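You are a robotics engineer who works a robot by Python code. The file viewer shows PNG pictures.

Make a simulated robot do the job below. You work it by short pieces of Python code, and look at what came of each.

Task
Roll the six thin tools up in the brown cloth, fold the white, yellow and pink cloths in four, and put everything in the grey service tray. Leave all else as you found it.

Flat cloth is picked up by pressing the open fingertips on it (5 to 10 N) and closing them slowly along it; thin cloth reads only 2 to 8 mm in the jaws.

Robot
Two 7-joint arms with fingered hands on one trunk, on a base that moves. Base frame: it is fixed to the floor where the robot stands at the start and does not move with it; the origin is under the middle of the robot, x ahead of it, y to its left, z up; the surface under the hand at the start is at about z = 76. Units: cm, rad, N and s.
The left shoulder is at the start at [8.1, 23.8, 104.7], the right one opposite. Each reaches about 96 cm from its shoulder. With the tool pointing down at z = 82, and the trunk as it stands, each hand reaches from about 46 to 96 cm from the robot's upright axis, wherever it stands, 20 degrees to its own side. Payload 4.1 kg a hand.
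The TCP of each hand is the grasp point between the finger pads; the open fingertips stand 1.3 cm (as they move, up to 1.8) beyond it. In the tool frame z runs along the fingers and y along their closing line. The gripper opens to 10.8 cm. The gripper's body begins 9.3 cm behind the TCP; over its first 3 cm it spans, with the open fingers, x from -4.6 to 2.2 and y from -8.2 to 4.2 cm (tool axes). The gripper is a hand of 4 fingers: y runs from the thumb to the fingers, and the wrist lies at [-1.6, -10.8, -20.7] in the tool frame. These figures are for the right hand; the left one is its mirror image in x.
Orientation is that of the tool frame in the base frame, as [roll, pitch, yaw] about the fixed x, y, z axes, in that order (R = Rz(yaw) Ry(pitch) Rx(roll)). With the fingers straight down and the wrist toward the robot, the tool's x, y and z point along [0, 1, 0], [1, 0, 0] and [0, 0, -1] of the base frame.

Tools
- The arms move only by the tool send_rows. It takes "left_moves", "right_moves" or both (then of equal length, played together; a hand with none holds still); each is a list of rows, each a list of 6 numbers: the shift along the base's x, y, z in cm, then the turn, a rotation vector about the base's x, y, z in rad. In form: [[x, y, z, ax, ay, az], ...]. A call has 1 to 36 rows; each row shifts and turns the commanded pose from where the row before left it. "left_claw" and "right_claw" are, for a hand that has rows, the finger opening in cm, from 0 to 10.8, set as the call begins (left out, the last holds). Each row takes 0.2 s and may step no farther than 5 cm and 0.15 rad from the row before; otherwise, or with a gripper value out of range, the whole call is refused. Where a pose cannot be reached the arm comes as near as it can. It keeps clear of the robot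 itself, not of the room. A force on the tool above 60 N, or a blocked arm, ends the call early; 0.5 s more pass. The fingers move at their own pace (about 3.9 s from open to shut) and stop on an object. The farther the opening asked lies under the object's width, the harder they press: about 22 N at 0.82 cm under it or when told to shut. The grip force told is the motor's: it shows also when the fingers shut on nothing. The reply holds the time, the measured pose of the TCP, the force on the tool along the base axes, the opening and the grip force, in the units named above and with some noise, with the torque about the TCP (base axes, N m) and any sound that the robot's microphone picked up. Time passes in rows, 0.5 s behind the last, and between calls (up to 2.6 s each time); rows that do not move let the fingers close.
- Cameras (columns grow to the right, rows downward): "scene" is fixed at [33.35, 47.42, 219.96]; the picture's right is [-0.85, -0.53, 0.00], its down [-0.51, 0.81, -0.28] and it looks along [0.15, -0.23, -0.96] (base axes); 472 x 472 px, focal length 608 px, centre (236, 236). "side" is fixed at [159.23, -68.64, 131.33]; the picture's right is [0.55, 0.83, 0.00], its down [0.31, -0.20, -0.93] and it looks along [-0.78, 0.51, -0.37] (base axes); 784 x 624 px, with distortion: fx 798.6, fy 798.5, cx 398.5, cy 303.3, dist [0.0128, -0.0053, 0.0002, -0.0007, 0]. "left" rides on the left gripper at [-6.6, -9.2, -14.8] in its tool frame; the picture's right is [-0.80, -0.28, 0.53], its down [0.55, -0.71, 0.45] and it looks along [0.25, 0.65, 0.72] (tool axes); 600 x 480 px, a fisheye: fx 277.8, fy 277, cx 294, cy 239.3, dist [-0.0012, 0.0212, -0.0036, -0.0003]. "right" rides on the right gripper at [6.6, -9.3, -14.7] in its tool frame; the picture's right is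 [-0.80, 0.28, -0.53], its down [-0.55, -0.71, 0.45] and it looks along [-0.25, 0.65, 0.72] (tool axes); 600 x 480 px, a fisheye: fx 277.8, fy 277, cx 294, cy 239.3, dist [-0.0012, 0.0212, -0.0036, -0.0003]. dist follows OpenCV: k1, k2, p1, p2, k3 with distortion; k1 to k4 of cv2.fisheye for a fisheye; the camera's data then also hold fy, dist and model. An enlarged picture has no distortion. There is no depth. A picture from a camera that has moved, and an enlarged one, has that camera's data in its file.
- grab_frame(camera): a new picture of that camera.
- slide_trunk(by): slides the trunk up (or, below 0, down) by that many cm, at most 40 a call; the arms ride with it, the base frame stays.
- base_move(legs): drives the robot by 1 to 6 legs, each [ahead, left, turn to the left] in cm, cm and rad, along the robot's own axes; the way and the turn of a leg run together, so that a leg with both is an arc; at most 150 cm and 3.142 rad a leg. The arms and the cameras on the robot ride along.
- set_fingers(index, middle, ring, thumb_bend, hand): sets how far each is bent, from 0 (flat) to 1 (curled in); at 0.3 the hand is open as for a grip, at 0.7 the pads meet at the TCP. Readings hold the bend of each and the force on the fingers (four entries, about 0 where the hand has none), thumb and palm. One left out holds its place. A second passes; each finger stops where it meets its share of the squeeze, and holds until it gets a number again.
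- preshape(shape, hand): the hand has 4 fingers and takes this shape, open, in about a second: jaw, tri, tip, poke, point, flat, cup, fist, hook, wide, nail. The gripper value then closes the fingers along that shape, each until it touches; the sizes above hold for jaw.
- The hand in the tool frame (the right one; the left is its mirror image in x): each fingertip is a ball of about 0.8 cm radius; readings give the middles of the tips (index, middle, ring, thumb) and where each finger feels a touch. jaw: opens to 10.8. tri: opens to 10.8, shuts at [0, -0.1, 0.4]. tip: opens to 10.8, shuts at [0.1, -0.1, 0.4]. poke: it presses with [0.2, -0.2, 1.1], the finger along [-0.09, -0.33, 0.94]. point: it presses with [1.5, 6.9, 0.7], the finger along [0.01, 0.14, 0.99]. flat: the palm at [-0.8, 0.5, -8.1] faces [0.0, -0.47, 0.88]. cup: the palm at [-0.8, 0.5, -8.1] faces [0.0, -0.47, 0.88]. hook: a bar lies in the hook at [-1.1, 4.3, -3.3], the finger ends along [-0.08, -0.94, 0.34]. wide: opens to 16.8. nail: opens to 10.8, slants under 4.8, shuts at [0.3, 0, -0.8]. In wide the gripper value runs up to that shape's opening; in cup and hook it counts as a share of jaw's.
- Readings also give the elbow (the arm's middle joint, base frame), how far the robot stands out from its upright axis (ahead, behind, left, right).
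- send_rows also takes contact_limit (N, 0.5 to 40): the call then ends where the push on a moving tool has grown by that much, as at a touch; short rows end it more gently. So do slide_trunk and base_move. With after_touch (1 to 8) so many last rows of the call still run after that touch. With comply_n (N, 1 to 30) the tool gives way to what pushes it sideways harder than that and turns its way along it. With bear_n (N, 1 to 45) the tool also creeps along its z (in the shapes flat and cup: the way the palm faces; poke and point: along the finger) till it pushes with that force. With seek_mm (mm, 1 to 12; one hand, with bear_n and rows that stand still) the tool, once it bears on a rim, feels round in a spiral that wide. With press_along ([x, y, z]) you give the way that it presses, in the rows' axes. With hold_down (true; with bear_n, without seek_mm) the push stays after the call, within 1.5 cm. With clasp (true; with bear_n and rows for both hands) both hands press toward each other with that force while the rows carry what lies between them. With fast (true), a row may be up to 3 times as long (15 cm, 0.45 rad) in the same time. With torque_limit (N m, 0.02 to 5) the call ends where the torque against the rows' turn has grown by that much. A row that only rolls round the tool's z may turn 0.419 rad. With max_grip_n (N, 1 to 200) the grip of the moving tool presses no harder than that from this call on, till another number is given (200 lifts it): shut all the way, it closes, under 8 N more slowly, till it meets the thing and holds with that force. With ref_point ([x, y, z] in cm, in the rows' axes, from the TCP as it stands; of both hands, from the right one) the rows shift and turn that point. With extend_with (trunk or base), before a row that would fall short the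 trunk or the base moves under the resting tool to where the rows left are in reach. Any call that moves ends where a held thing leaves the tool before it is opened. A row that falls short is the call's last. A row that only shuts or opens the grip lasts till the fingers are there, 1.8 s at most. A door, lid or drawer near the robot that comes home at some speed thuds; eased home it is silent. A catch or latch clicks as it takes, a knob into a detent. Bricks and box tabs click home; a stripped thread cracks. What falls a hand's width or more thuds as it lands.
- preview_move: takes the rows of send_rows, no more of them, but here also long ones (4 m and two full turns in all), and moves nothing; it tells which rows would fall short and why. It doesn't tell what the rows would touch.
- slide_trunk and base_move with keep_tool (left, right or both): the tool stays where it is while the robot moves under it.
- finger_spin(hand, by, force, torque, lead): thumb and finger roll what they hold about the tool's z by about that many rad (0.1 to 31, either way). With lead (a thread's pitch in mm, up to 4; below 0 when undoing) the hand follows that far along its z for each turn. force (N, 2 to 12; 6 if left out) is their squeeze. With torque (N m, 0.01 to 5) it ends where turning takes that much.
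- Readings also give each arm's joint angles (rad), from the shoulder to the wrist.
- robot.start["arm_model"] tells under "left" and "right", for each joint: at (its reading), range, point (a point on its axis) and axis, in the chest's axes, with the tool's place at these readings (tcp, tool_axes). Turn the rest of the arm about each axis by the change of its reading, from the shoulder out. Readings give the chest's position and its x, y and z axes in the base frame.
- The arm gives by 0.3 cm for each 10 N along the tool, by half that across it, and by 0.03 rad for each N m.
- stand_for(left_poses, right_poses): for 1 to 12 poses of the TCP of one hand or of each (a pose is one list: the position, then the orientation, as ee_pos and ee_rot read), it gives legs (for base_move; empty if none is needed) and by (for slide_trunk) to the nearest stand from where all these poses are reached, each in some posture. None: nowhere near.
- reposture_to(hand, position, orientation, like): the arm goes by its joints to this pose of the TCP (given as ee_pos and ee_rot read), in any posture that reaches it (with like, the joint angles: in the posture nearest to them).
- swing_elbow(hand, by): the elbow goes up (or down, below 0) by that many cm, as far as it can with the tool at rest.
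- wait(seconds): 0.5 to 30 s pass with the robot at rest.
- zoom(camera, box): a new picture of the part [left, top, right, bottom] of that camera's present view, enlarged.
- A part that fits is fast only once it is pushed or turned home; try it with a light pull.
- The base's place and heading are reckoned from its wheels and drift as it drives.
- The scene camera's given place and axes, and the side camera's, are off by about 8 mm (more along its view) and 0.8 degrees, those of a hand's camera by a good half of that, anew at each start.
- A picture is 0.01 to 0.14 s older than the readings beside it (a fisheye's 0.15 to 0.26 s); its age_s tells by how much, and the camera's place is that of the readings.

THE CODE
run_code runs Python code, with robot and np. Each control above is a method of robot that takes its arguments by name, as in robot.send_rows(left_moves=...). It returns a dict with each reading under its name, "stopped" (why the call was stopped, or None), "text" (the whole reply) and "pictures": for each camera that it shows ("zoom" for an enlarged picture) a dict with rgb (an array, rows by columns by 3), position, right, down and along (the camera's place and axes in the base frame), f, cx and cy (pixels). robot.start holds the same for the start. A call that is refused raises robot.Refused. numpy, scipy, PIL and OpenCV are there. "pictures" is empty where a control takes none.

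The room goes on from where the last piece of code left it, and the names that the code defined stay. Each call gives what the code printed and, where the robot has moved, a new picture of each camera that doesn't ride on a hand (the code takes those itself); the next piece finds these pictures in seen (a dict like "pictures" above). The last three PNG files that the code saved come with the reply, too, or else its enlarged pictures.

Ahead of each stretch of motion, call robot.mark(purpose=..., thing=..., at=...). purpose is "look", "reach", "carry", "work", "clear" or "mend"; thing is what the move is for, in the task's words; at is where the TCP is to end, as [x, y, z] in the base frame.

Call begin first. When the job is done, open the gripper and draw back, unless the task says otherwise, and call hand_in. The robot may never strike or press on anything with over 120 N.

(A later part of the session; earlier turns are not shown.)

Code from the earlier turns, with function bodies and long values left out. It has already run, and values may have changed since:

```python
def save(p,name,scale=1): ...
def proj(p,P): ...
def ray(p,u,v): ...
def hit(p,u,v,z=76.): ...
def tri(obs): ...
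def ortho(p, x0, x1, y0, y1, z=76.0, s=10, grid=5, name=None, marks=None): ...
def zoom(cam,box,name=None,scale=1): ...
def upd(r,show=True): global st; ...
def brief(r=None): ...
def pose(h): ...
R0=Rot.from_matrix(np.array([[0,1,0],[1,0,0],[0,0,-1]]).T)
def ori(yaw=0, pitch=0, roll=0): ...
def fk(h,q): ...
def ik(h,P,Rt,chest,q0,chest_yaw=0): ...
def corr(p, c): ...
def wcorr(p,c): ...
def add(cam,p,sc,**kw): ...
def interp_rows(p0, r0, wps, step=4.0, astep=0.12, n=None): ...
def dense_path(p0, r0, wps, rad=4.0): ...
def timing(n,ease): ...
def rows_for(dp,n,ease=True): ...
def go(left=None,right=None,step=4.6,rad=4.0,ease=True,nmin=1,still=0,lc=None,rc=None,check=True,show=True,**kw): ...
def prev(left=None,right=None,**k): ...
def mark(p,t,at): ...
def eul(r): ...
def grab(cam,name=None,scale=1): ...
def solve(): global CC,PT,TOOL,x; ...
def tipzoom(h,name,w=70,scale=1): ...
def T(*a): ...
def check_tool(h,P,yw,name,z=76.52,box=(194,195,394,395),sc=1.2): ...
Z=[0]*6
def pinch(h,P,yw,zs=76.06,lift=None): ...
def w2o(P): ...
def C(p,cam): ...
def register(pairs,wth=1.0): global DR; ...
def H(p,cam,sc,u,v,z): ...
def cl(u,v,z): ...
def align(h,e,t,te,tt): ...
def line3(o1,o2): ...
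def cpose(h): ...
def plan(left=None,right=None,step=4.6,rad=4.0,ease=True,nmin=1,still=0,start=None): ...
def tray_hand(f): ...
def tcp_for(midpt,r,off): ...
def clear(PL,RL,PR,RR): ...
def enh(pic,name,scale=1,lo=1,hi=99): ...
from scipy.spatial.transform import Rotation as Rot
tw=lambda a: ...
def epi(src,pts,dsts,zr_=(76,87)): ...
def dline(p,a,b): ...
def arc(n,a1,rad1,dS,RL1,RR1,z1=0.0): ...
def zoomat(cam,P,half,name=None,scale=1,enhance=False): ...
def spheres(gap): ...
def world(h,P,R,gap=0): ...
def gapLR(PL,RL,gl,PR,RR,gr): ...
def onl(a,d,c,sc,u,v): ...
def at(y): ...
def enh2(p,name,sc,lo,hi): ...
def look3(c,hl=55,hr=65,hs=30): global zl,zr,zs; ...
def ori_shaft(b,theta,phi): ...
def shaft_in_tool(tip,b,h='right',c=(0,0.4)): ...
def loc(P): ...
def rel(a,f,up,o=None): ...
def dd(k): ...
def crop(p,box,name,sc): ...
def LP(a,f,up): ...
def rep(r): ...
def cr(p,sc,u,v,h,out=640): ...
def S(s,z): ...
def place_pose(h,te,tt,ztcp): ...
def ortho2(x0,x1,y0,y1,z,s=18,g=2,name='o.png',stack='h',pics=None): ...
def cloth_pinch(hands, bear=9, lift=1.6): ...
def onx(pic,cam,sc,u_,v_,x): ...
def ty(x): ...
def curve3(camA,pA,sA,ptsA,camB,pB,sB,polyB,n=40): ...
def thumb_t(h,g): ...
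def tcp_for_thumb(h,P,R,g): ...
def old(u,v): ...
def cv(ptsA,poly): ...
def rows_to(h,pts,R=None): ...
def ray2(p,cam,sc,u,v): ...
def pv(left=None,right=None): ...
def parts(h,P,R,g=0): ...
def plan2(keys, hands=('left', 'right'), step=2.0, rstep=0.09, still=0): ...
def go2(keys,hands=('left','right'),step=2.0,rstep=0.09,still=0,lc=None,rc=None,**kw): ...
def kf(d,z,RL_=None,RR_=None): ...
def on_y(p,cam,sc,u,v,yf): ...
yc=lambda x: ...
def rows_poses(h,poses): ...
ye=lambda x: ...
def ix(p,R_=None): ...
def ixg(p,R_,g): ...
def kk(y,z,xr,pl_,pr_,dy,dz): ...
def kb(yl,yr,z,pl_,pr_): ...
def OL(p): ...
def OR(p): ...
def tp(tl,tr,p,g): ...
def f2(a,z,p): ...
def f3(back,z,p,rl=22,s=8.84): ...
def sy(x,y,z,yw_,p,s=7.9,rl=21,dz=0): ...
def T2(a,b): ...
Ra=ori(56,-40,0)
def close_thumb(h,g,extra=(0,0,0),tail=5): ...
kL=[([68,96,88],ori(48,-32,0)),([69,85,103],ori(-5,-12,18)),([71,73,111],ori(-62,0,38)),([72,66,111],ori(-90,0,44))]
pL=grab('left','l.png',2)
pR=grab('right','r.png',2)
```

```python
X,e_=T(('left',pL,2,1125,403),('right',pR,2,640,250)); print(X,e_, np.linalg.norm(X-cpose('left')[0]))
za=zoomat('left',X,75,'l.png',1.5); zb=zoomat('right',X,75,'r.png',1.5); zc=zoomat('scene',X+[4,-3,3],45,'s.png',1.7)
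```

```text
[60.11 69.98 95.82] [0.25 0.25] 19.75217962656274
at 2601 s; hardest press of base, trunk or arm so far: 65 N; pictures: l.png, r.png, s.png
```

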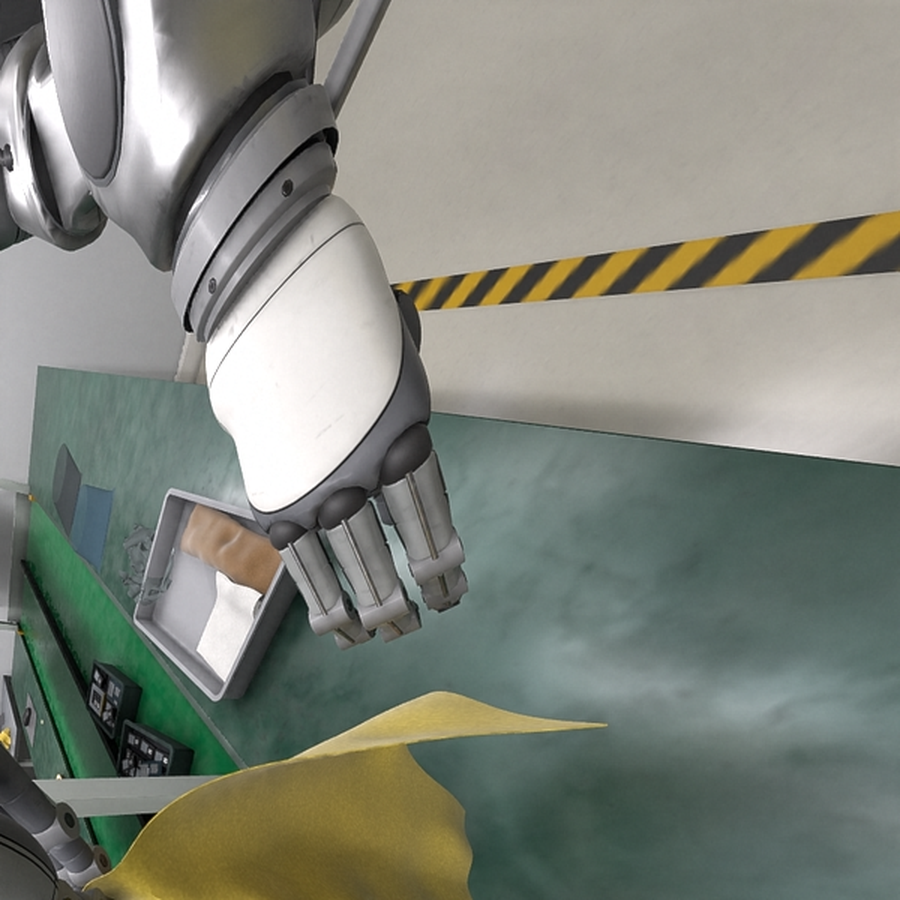

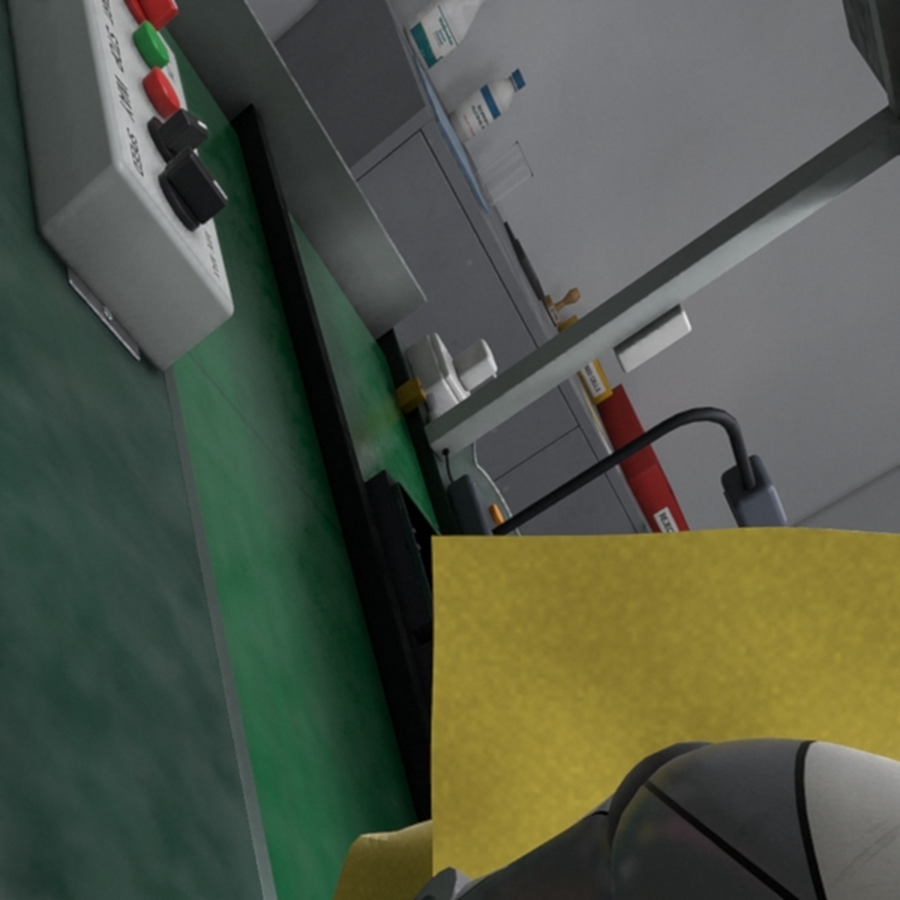

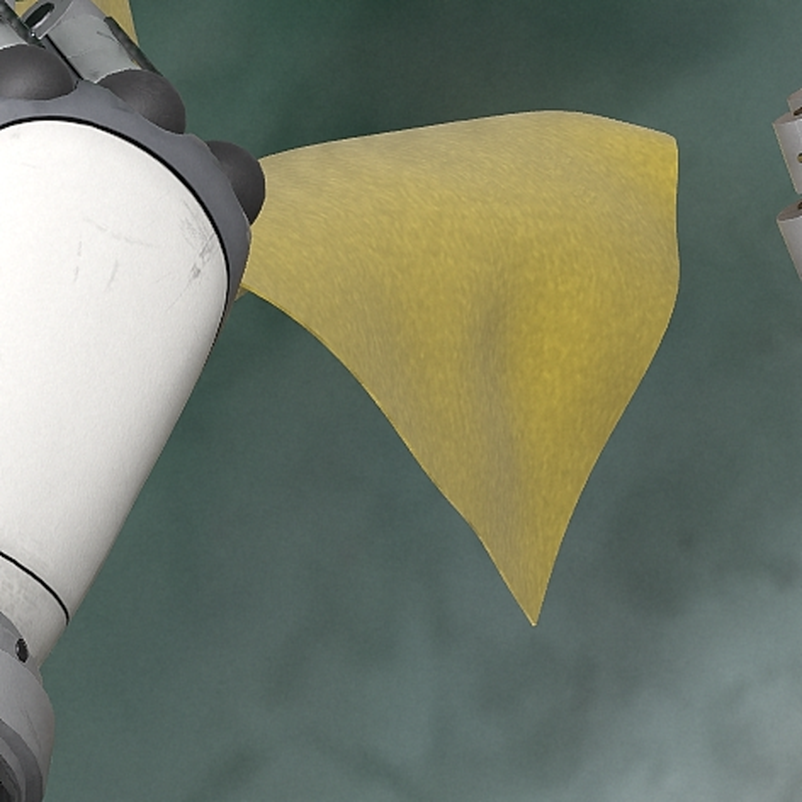

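```python
B_,e_=T(('left',za,1.5,607,725),('right',zb,1.5,432,535),('scene',zc,1.7,535,626)); print(B_,e_)
print(T(('left',za,1.5,607,725),('right',zb,1.5,432,535)))
print('top');_=curve3('right',zb,1.5,[(480,535),(560,535),(650,533),(750,527),(850,530)],'scene',zc,1.7,[(535,626),(505,575),(475,530),(420,462),(380,405),(330,345),(290,315),(245,288)],400)
print('side');_=curve3('right',zb,1.5,[(432,590),(432,660),(431,740),(432,820)],'scene',zc,1.7,[(535,626),(550,580),(575,510),(595,465),(635,395),(665,335),(678,290),(678,150)],400)
```

```text
[59.77 69.51 95.95] [0.08 0.1  0.13]
(array([59.86, 69.53, 95.96]), array([0.05, 0.05]))
top
(480, 535) (array([60.2, 69.1, 96.8]), 0.0, (517, 596))
(560, 535) (array([60.7, 68.6, 98.1]), 0.0, (495, 560))
(650, 533) (array([61.4, 68. , 99.5]), 0.0, (468, 522))
(750, 527) (array([ 62. ,  67.5, 101.1]), 0.0, (437, 483))
(850, 530) (array([ 62.8,  66.9, 102.6]), 0.0, (402, 437))
side
(432, 590) (array([60.1, 68.5, 95.6]), 0.0, (552, 572))
(432, 660) (array([60.6, 67.4, 95. ]), 0.0, (572, 516))
(431, 740) (array([61. , 66. , 94.4]), 0.0, (602, 451))
(432, 820) (array([61.3, 64.6, 93.9]), 0.0, (639, 386))
at 2601 s; hardest press of base, trunk or arm so far: 65 N; pictures: none, as the robot has not moved
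```

```python
def nrm(v): v=np.array(v,float); return v/np.linalg.norm(v)
def frame_for(t,s):
    z=nrm(s); x=-nrm(np.array(t)-np.dot(t,z)*z); y=np.cross(z,x); return Rot.from_matrix(np.c_[x,y,z])
def ypr(R_):
    e=(R_*R0.inv()).as_euler('xyz',degrees=True); return e[::-1].round(1)
PL,RL=cpose('left'); Q=Rot.from_euler('z',52,degrees=True); PL1=np.array([72,71,111.])
t_=Q.apply(nrm([0.85,-0.9,2.15])); s_=Q.apply(nrm([0.75,-2.1,-0.95])); B1=PL1+Q.apply(B_-PL)
Rg=frame_for(t_,s_); print(B1,ypr(Rg))
Rg=ori(76,6,-62)
tg=B1+1.8*t_+1.35*s_; pre=tg-7*Rg.apply([0,0,1])
keys=[(((PL+PL1)/2,Rot.from_euler('z',18,degrees=True)*RL),([53.5,57,94],ori(68,-3,-42))),((PL1,Q*RL),(pre,Rg))]
print(pre,tg,pv([k[0] for k in keys]+[keys[-1][0]],[k[1] for k in keys]+[(tg,Rg)]))
print(gapLR(PL1,Q*RL,0,tg,Rg,5))
```

```text
[61.6343588 63.5149828 95.92     ] [ 76.3  10.7 -66.5]
[ 57.79351788  65.03655104 100.21907978] [63.70745674 63.20801233 96.95078154] every row is in reach
(7.0, 15, 13)
at 2601 s; hardest press of base, trunk or arm so far: 65 N; pictures: scene, side
```

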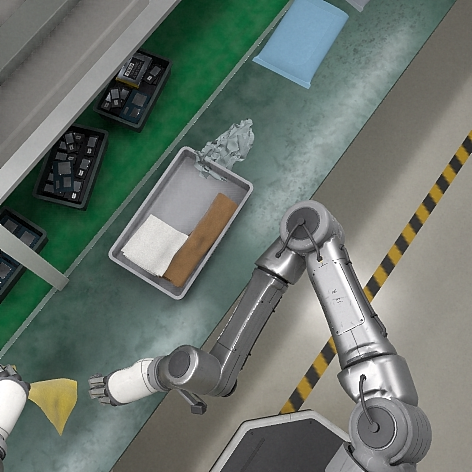

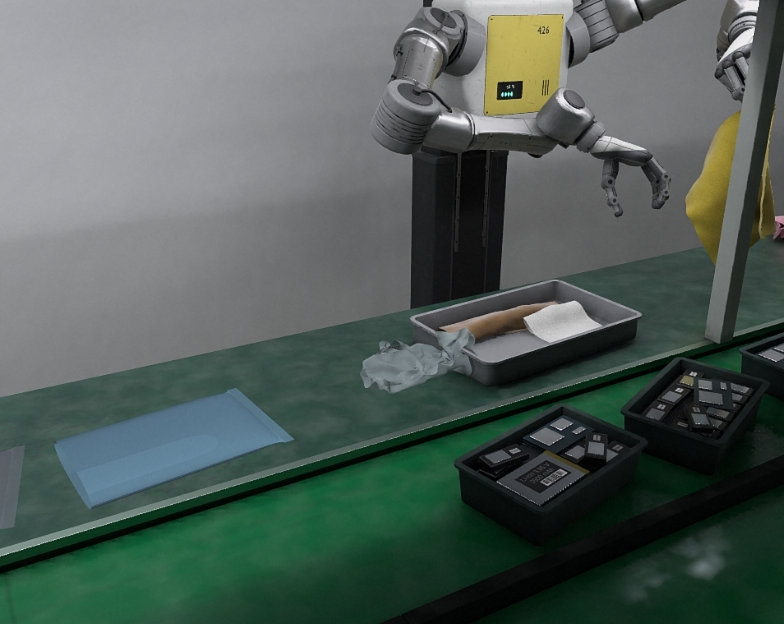

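```python
pre=tg-7.5*Rg.apply([0,0,1])
keys=[((PL+0.6*(PL1-PL),Rot.from_euler('z',30,degrees=True)*RL),([53.8,58,95],ori(68,-3,-42))),((PL1,Q*RL),(pre,Rg))]
mark('reach','yellow cloth',tg)
r=go2(keys,step=1.3,rstep=0.06,still=3,rc=4.6)
r=upd(robot.wait(seconds=1.0),False)
za=zoomat('left',B1,75,'l.png',1.5); zb=zoomat('right',B1,75,'r.png',1.5); zc=zoomat('side',B1,40,'s.png',1.2)
```

```text
t=2606.6 stopped=None
 L p=[72.01, 71.01, 111.03] r=[-3.139, -0.764, 0.899] F=[4.1, 0.1, 0.0] gap=0.0 g=22.2 elb=[44.3, 97.2, 140.5]
 R p=[57.4, 65.21, 100.43] r=[-2.912, 1.067, 3.097] F=[-0.2, -0.8, -3.3] gap=4.43 g=0.0 elb=[49.0, 28.5, 116.7]
at 2608 s; hardest press of base, trunk or arm so far: 65 N; pictures: scene, side, l.png, r.png, s.png
```

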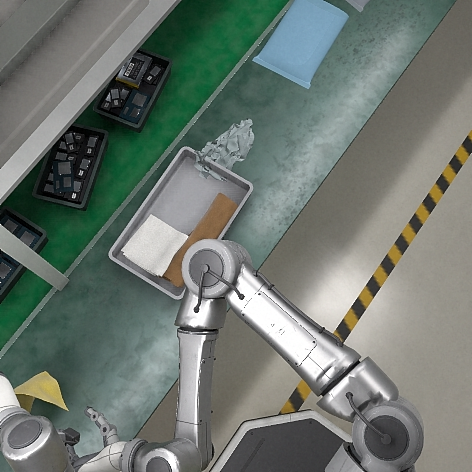

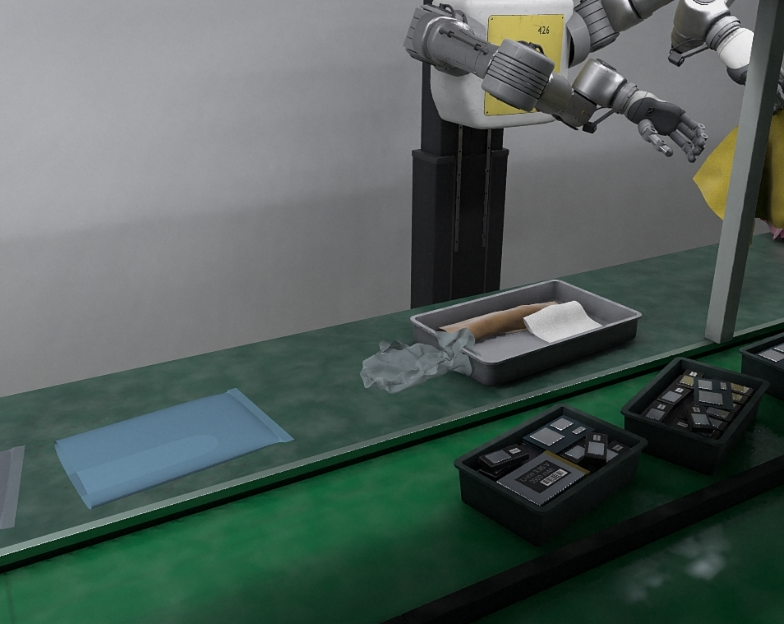

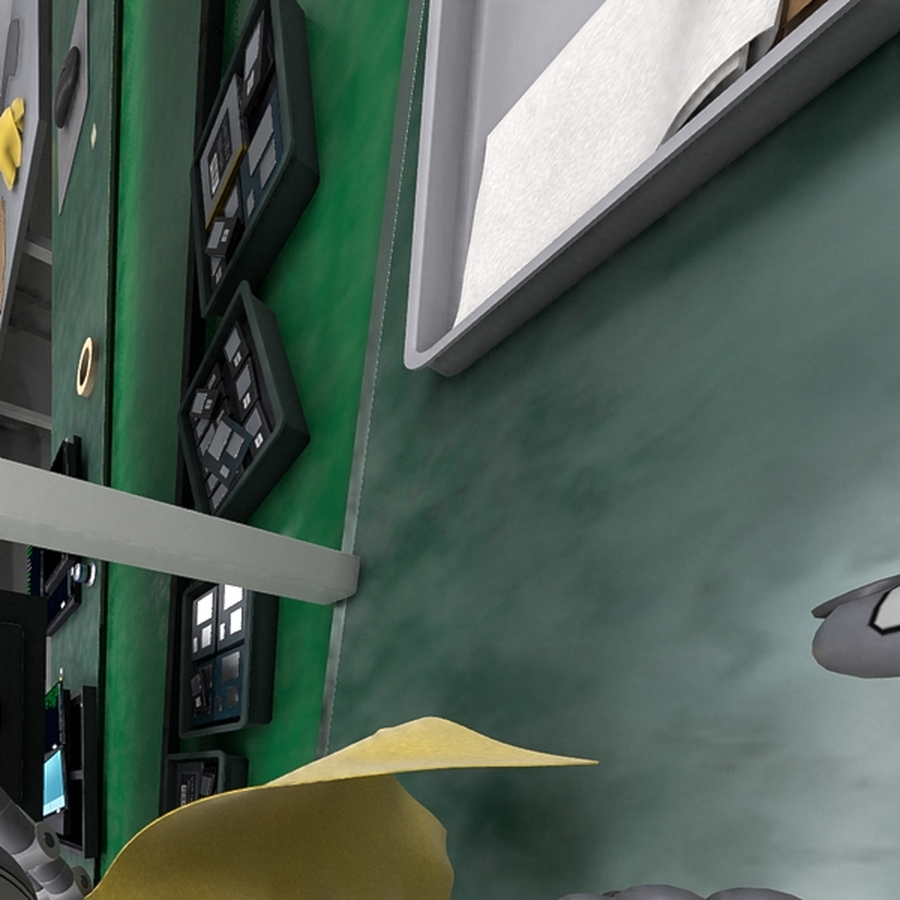

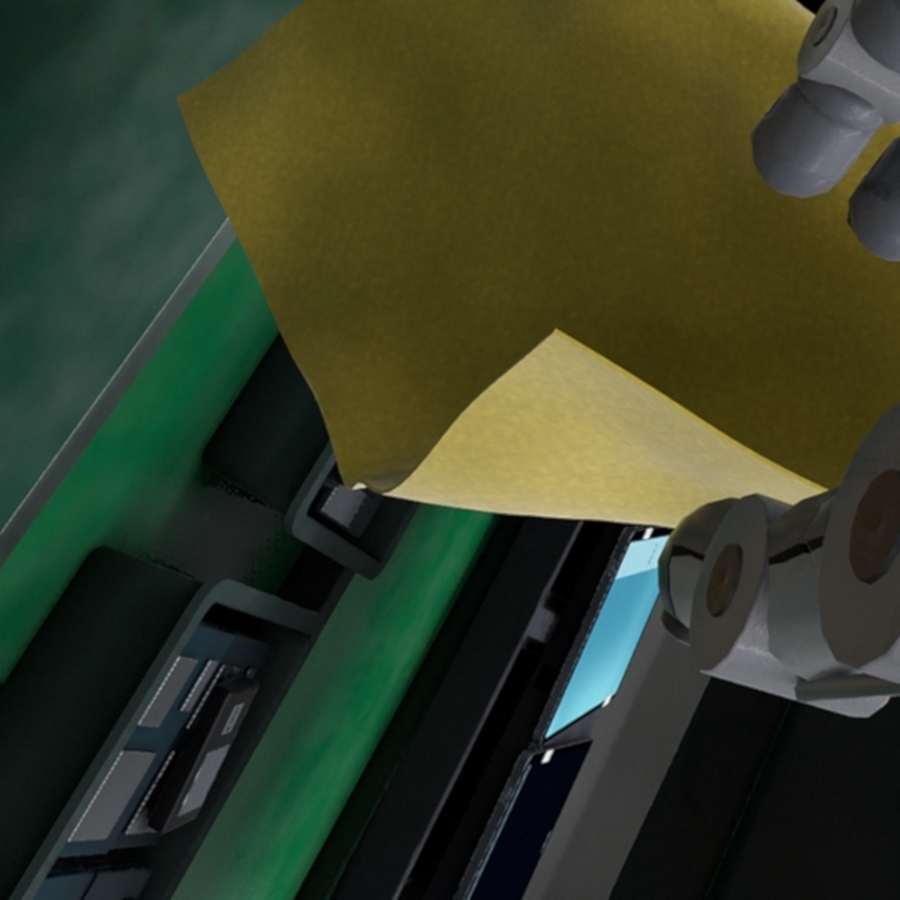

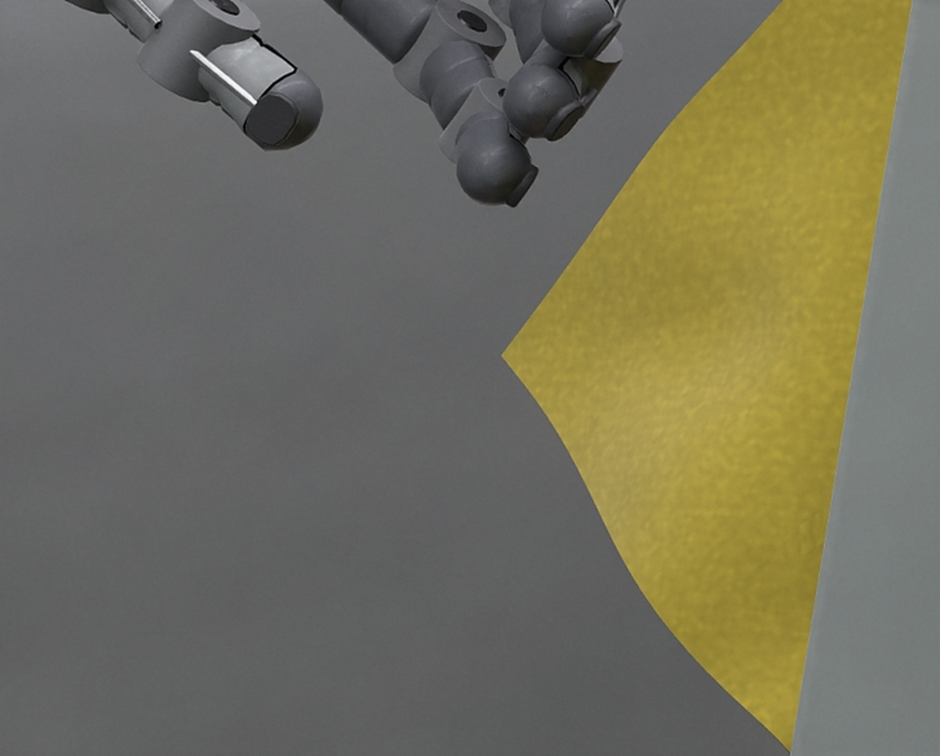

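```python
B2,e_=T(('left',za,1.5,598,762),('right',zb,1.5,555,329)); print(B2,e_,T(('left',za,1.5,598,762),('right',zb,1.5,555,329),('side',zc,1.2,501,355)))
top=curve3('side',zc,1.2,[(560,278),(615,198),(665,130)],'right',zb,1.5,[(555,329),(650,387),(740,442),(825,490)],400)
side=curve3('side',zc,1.2,[(555,428),(590,495),(625,563)],'right',zb,1.5,[(555,329),(500,378),(465,412),(430,455),(405,482)],400)
t_=nrm(top[1][0]-B2); s_=nrm(side[1][0]-B2); print(t_,s_,ypr(frame_for(t_,s_)))
```

```text
[61.53 64.55 96.21] [0.25 0.25] (array([61.44, 64.51, 96.27]), array([0.25, 0.27, 0.07]))
(560, 278) (array([62.3, 64.7, 98. ]), 0.0, (659, 392))
(615, 198) (array([63.4, 64.7, 99.9]), 0.0, (761, 453))
(665, 130) (array([ 64.2,  64.8, 101.2]), 0.18, (824, 489))
(555, 428) (array([63.3, 64. , 95.2]), 0.0, (500, 377))
(590, 495) (array([65. , 63.1, 94.3]), 0.0, (450, 429))
(625, 563) (array([66.8, 62.1, 93.4]), 0.01, (406, 480))
[0.45174486 0.03623622 0.89141097] [ 0.82266532 -0.34376505 -0.45282155] [ 72.8  10.7 -62.6]
at 2608 s; hardest press of base, trunk or arm so far: 65 N; pictures: none, as the robot has not moved
```

```python
Rg=ori(74,9,-62)
tg=B2+1.9*t_+1.5*s_; print(tg)
r=go2([((tg-3*Rg.apply([0,0,1]),Rg),),((tg,Rg),)],hands=('right',),step=1.1,still=1)
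zb=zoomat('right',tg,80,'r.png',1.5); zc=zoomat('side',tg,35,'s.png',1.0); za=zoomat('left',tg,60,'l.png',1.2)
```

```text
[63.62231321 64.10320124 97.22444853]
t=2610.3 stopped=None
 L p=[71.98, 70.96, 111.04] r=[-3.139, -0.764, 0.899] F=[4.4, 1.0, -0.1] gap=0.0 g=22.2 elb=[44.3, 97.1, 140.5]
 R p=[63.63, 64.11, 97.28] r=[-2.81, 1.064, -3.125] F=[-1.0, 0.7, -3.6] gap=4.43 g=0.1 elb=[48.7, 27.4, 116.4]
at 2610 s; hardest press of base, trunk or arm so far: 65 N; pictures: scene, side, r.png, s.png, l.png
```

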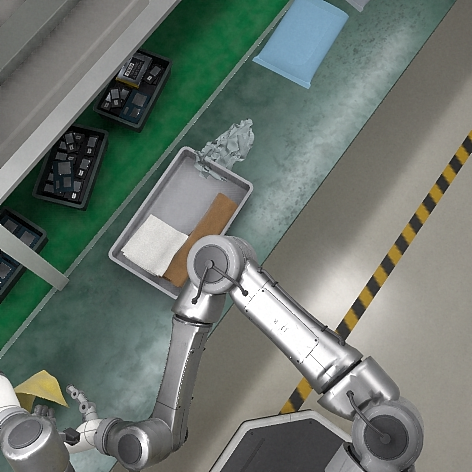

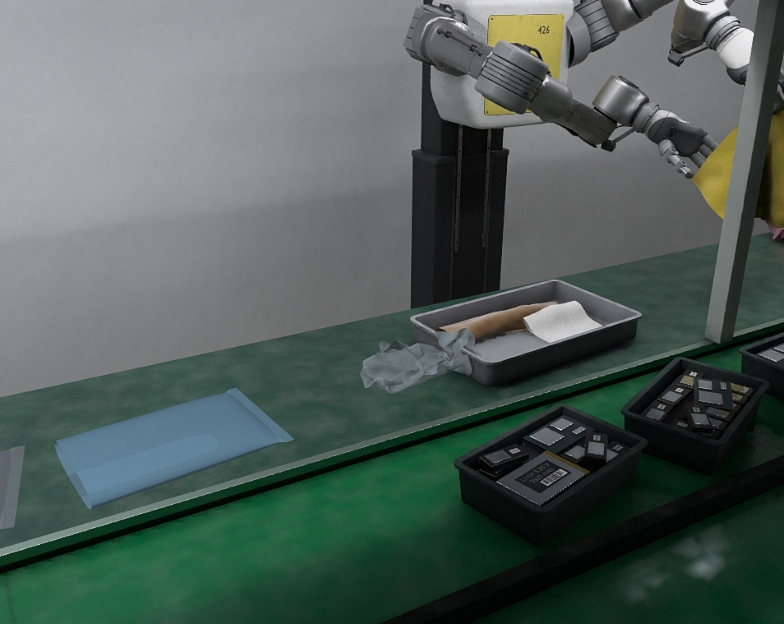

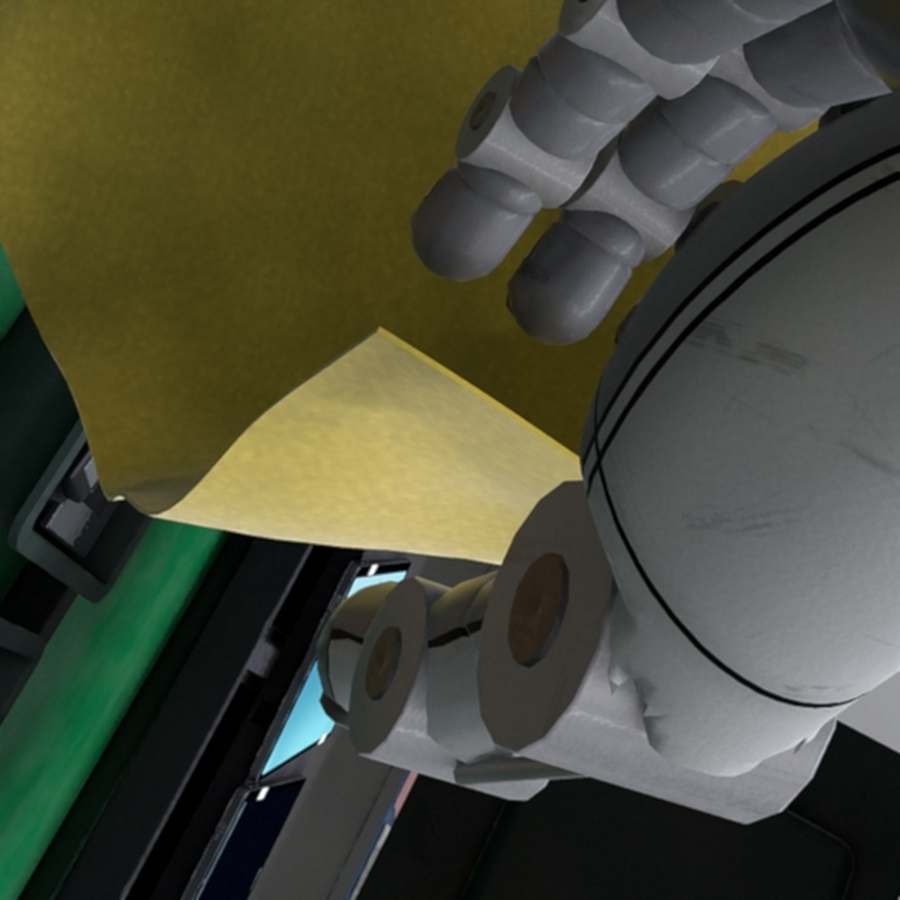

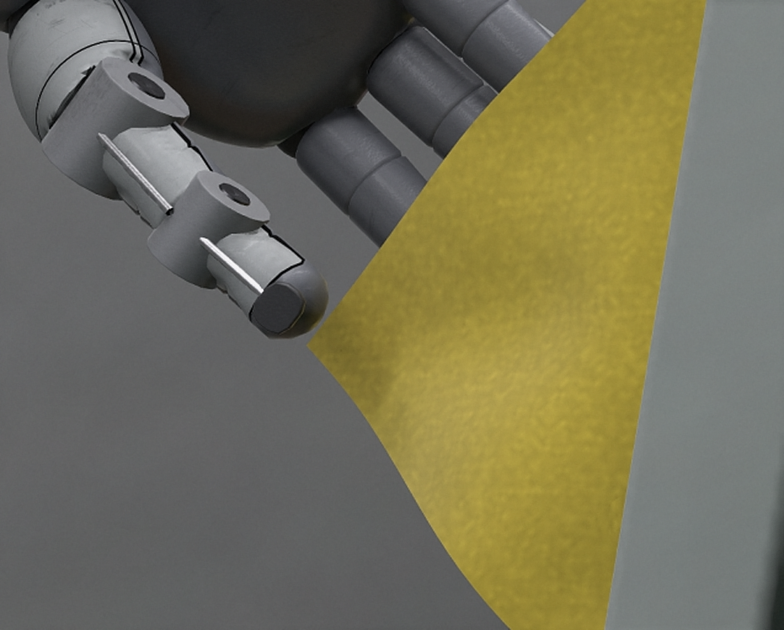

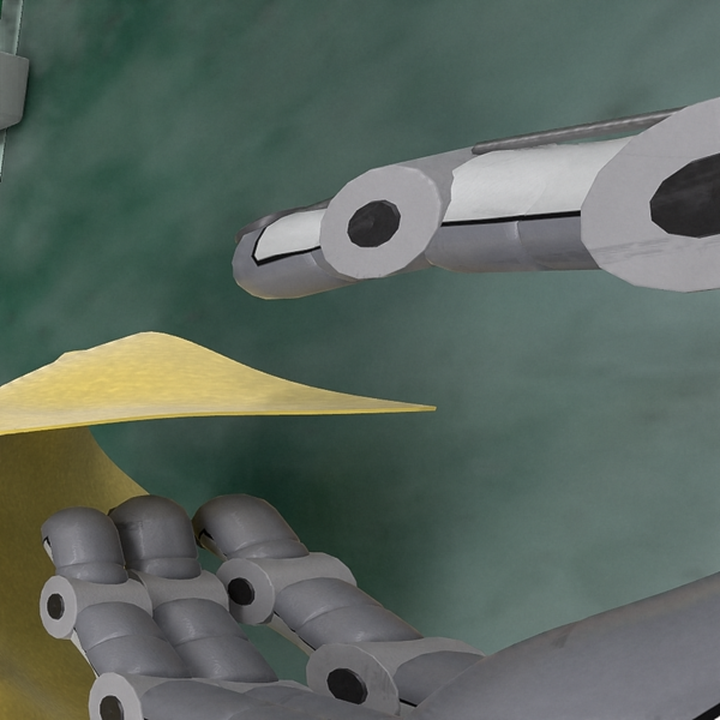

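```python
r=upd(robot.send_rows(right_moves=[Z]*12,right_claw=0),True); print(r['right_fingertips'])
if r['right_grasp_force']<10: r=upd(robot.wait(seconds=0.8),True)
keys=[(([71.6,72.5,107.5],ori(-62,0,25)),([58.2,68.5,98.5],ori(79,4,-36))),(([70.3,74,101.6],ori(-92,0,-3)),([52.3,74,100.8],ori(85,0,0)))]
print([np.linalg.norm(np.array(k[0][0])-k[1][0]) for k in keys],[gapLR(*k[0],0,*k[1],0) for k in keys])
mark('work','yellow cloth',keys[-1][0][0])
r=go2(keys,step=1.4,rstep=0.08,still=3)
pL=grab('left','l.png',2); pR=grab('right','r.png',2); zs_=zoomat('side',(62,72,91),100,'s.png',1)
```

```text
t=2614.7 stopped=None
 L p=[71.99, 70.95, 111.03] r=[-3.139, -0.764, 0.899] F=[4.3, 0.8, -0.5] gap=0.0 g=21.9 elb=[44.3, 97.1, 140.5]
 R p=[63.63, 64.11, 97.29] r=[-2.806, 1.063, -3.122] F=[-0.9, 0.9, -3.4] gap=0.0 g=22.0 elb=[48.7, 27.4, 116.5]
[[0.98, 0.3, 0.45], [-0.81, 0.22, 0.5], [-2.7, 0.04, -0.03], [0.07, -0.76, 0.47]]
[np.float64(16.63009320478992), np.float64(18.017769007288333)] [(5.9, 15, 12), (10.1, 15, 11)]
t=2619.6 stopped=None
 L p=[70.28, 74.05, 101.68] r=[-3.14, 0.045, -0.03] F=[-0.5, -0.8, 0.6] gap=0.0 g=21.7 elb=[45.1, 103.3, 131.0]
 R p=[52.33, 74.06, 100.77] r=[-3.142, -0.003, 3.049] F=[2.9, -2.7, -0.4] gap=0.0 g=22.1 elb=[49.4, 28.8, 120.7]
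at 2620 s; hardest press of base, trunk or arm so far: 65 N; pictures: scene, side, l.png, r.png, s.png
```

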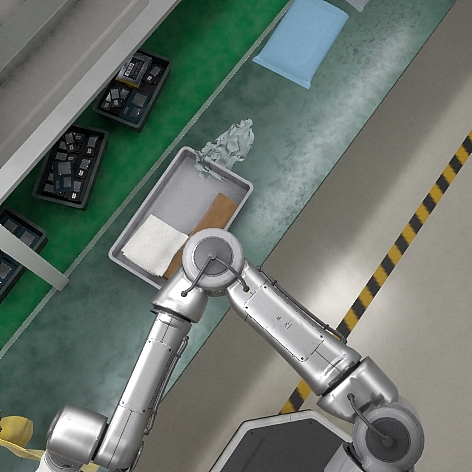

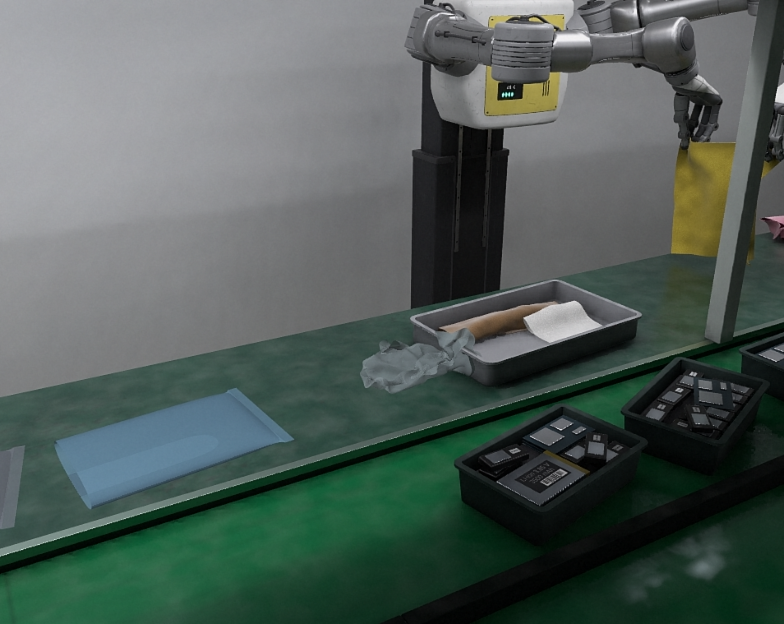

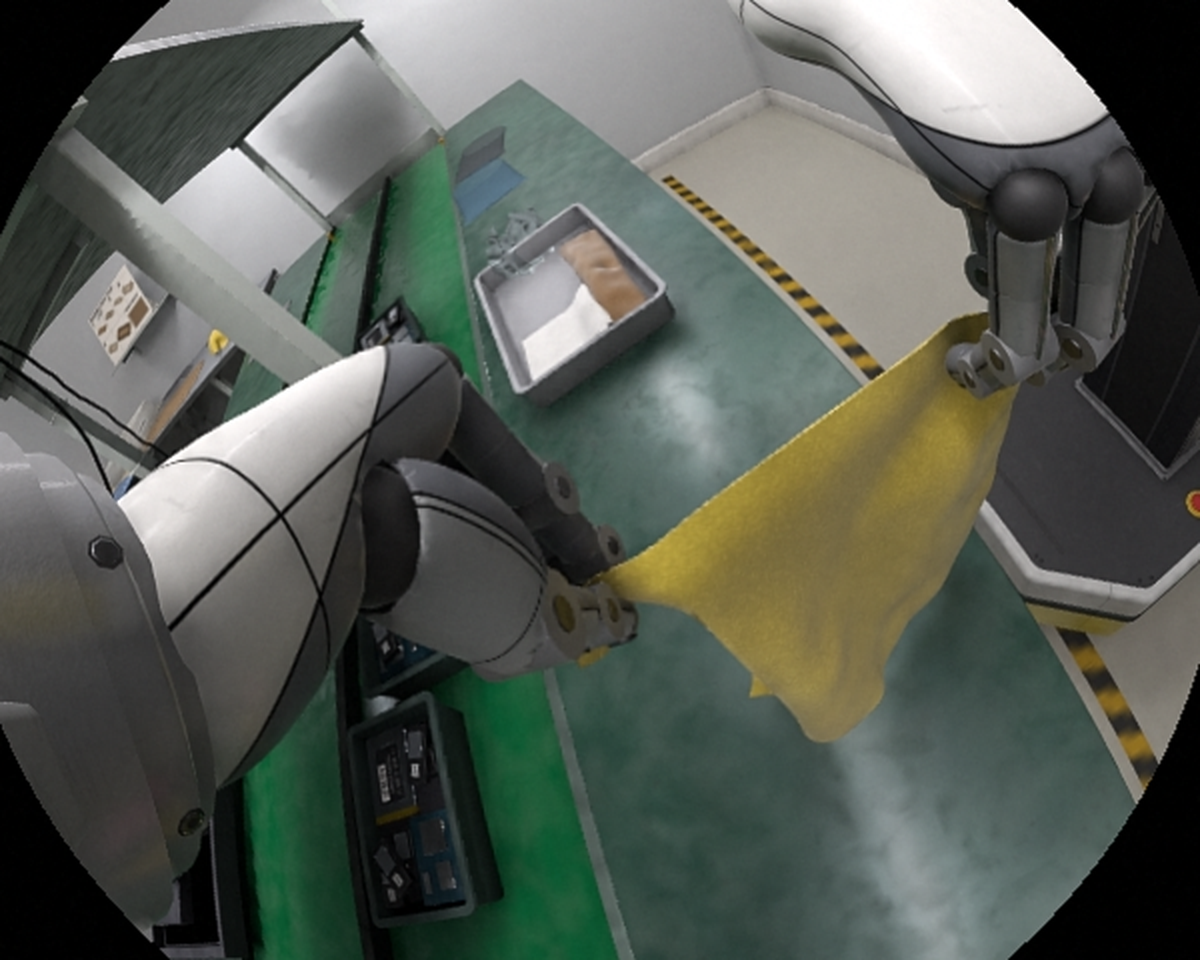

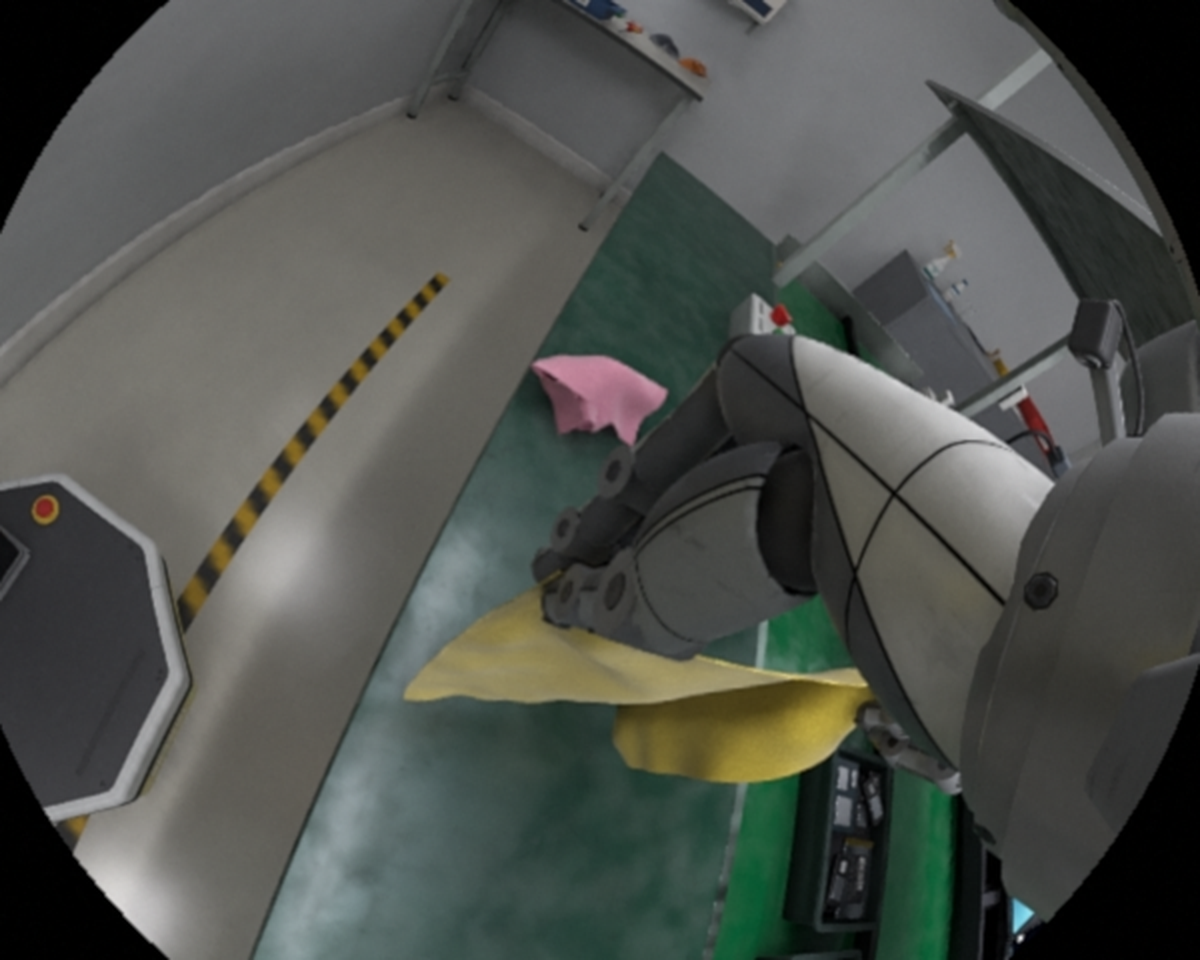

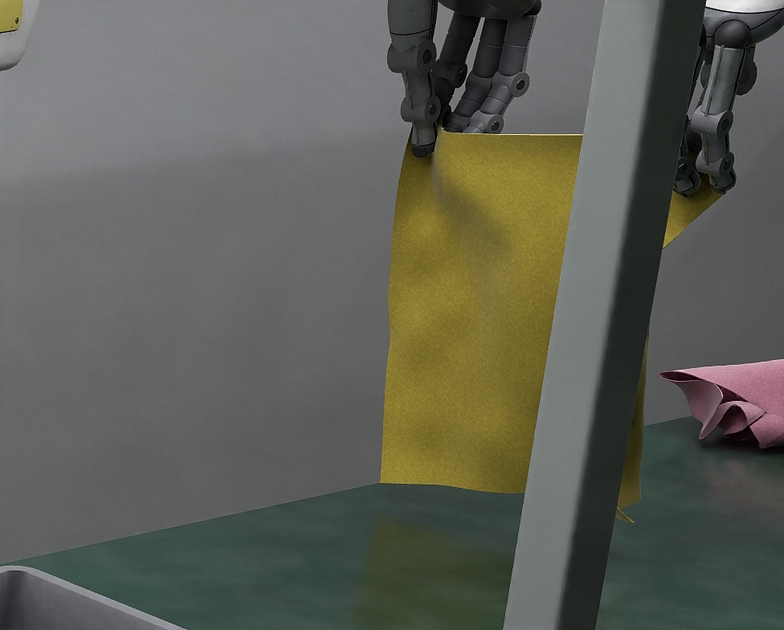

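```python
za=zoomat('side',cpose('left')[0]+[0,0,-2],28,'s.png',1.0); zb=zoom('right',[290,300,490,420],'r.png',1.5); zc=zoom('left',[260,250,440,390],'l.png',1.5)
```

```text
at 2620 s; hardest press of base, trunk or arm so far: 65 N; pictures: s.png, r.png, l.png
```

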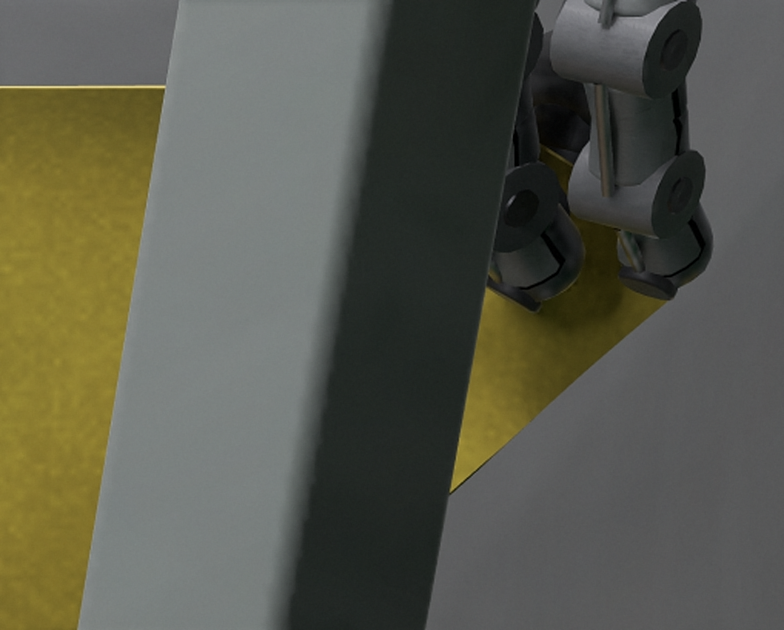

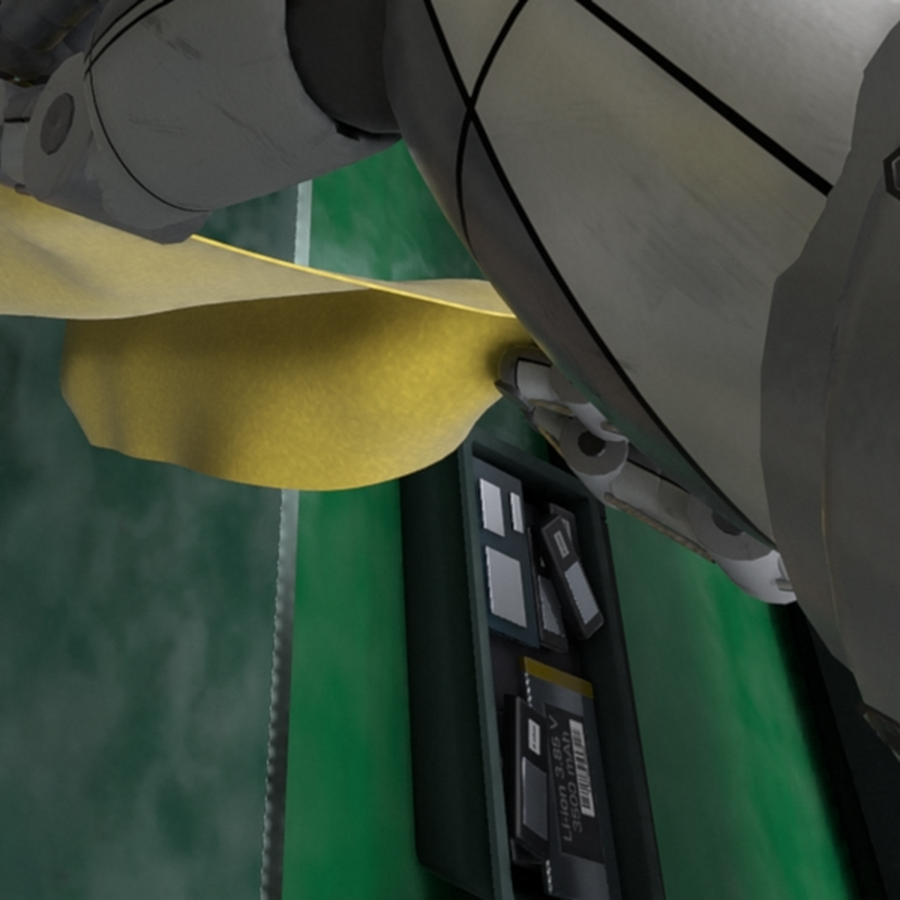

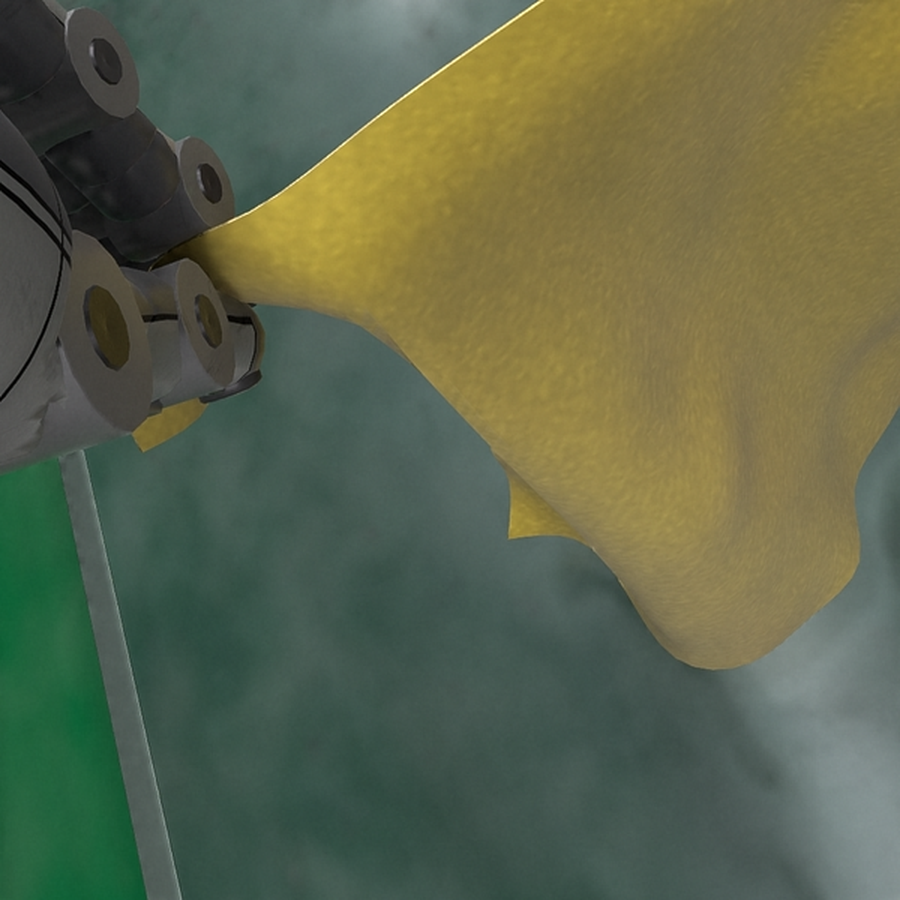

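```python
keys=[(([70.5,74,101.6],ori(-92,0,26)),([52.1,74,100.8],ori(85,0,0)))]
print(gapLR(*keys[0][0],0,*keys[0][1],0))
mark('work','yellow cloth',keys[-1][0][0])
r=go2(keys,step=1.4,rstep=0.06,still=4)
pL=grab('left','l.png',2); pR=grab('right','r.png',2); zs_=zoomat('side',(62,72,91),100,'s.png',1)
```

```text
(4.5, 15, 11)
t=2624.4 stopped=None
 L p=[70.55, 73.95, 101.59] r=[-3.14, -0.452, -0.038] F=[2.0, 2.1, -0.1] gap=0.0 g=22.2 elb=[40.6, 106.89, 135.6]
 R p=[52.07, 73.93, 100.71] r=[-3.142, -0.004, 3.058] F=[2.4, -1.6, -0.8] gap=0.0 g=22.0 elb=[49.3, 28.7, 120.7]
at 2625 s; hardest press of base, trunk or arm so far: 65 N; pictures: scene, side, l.png, r.png, s.png
```

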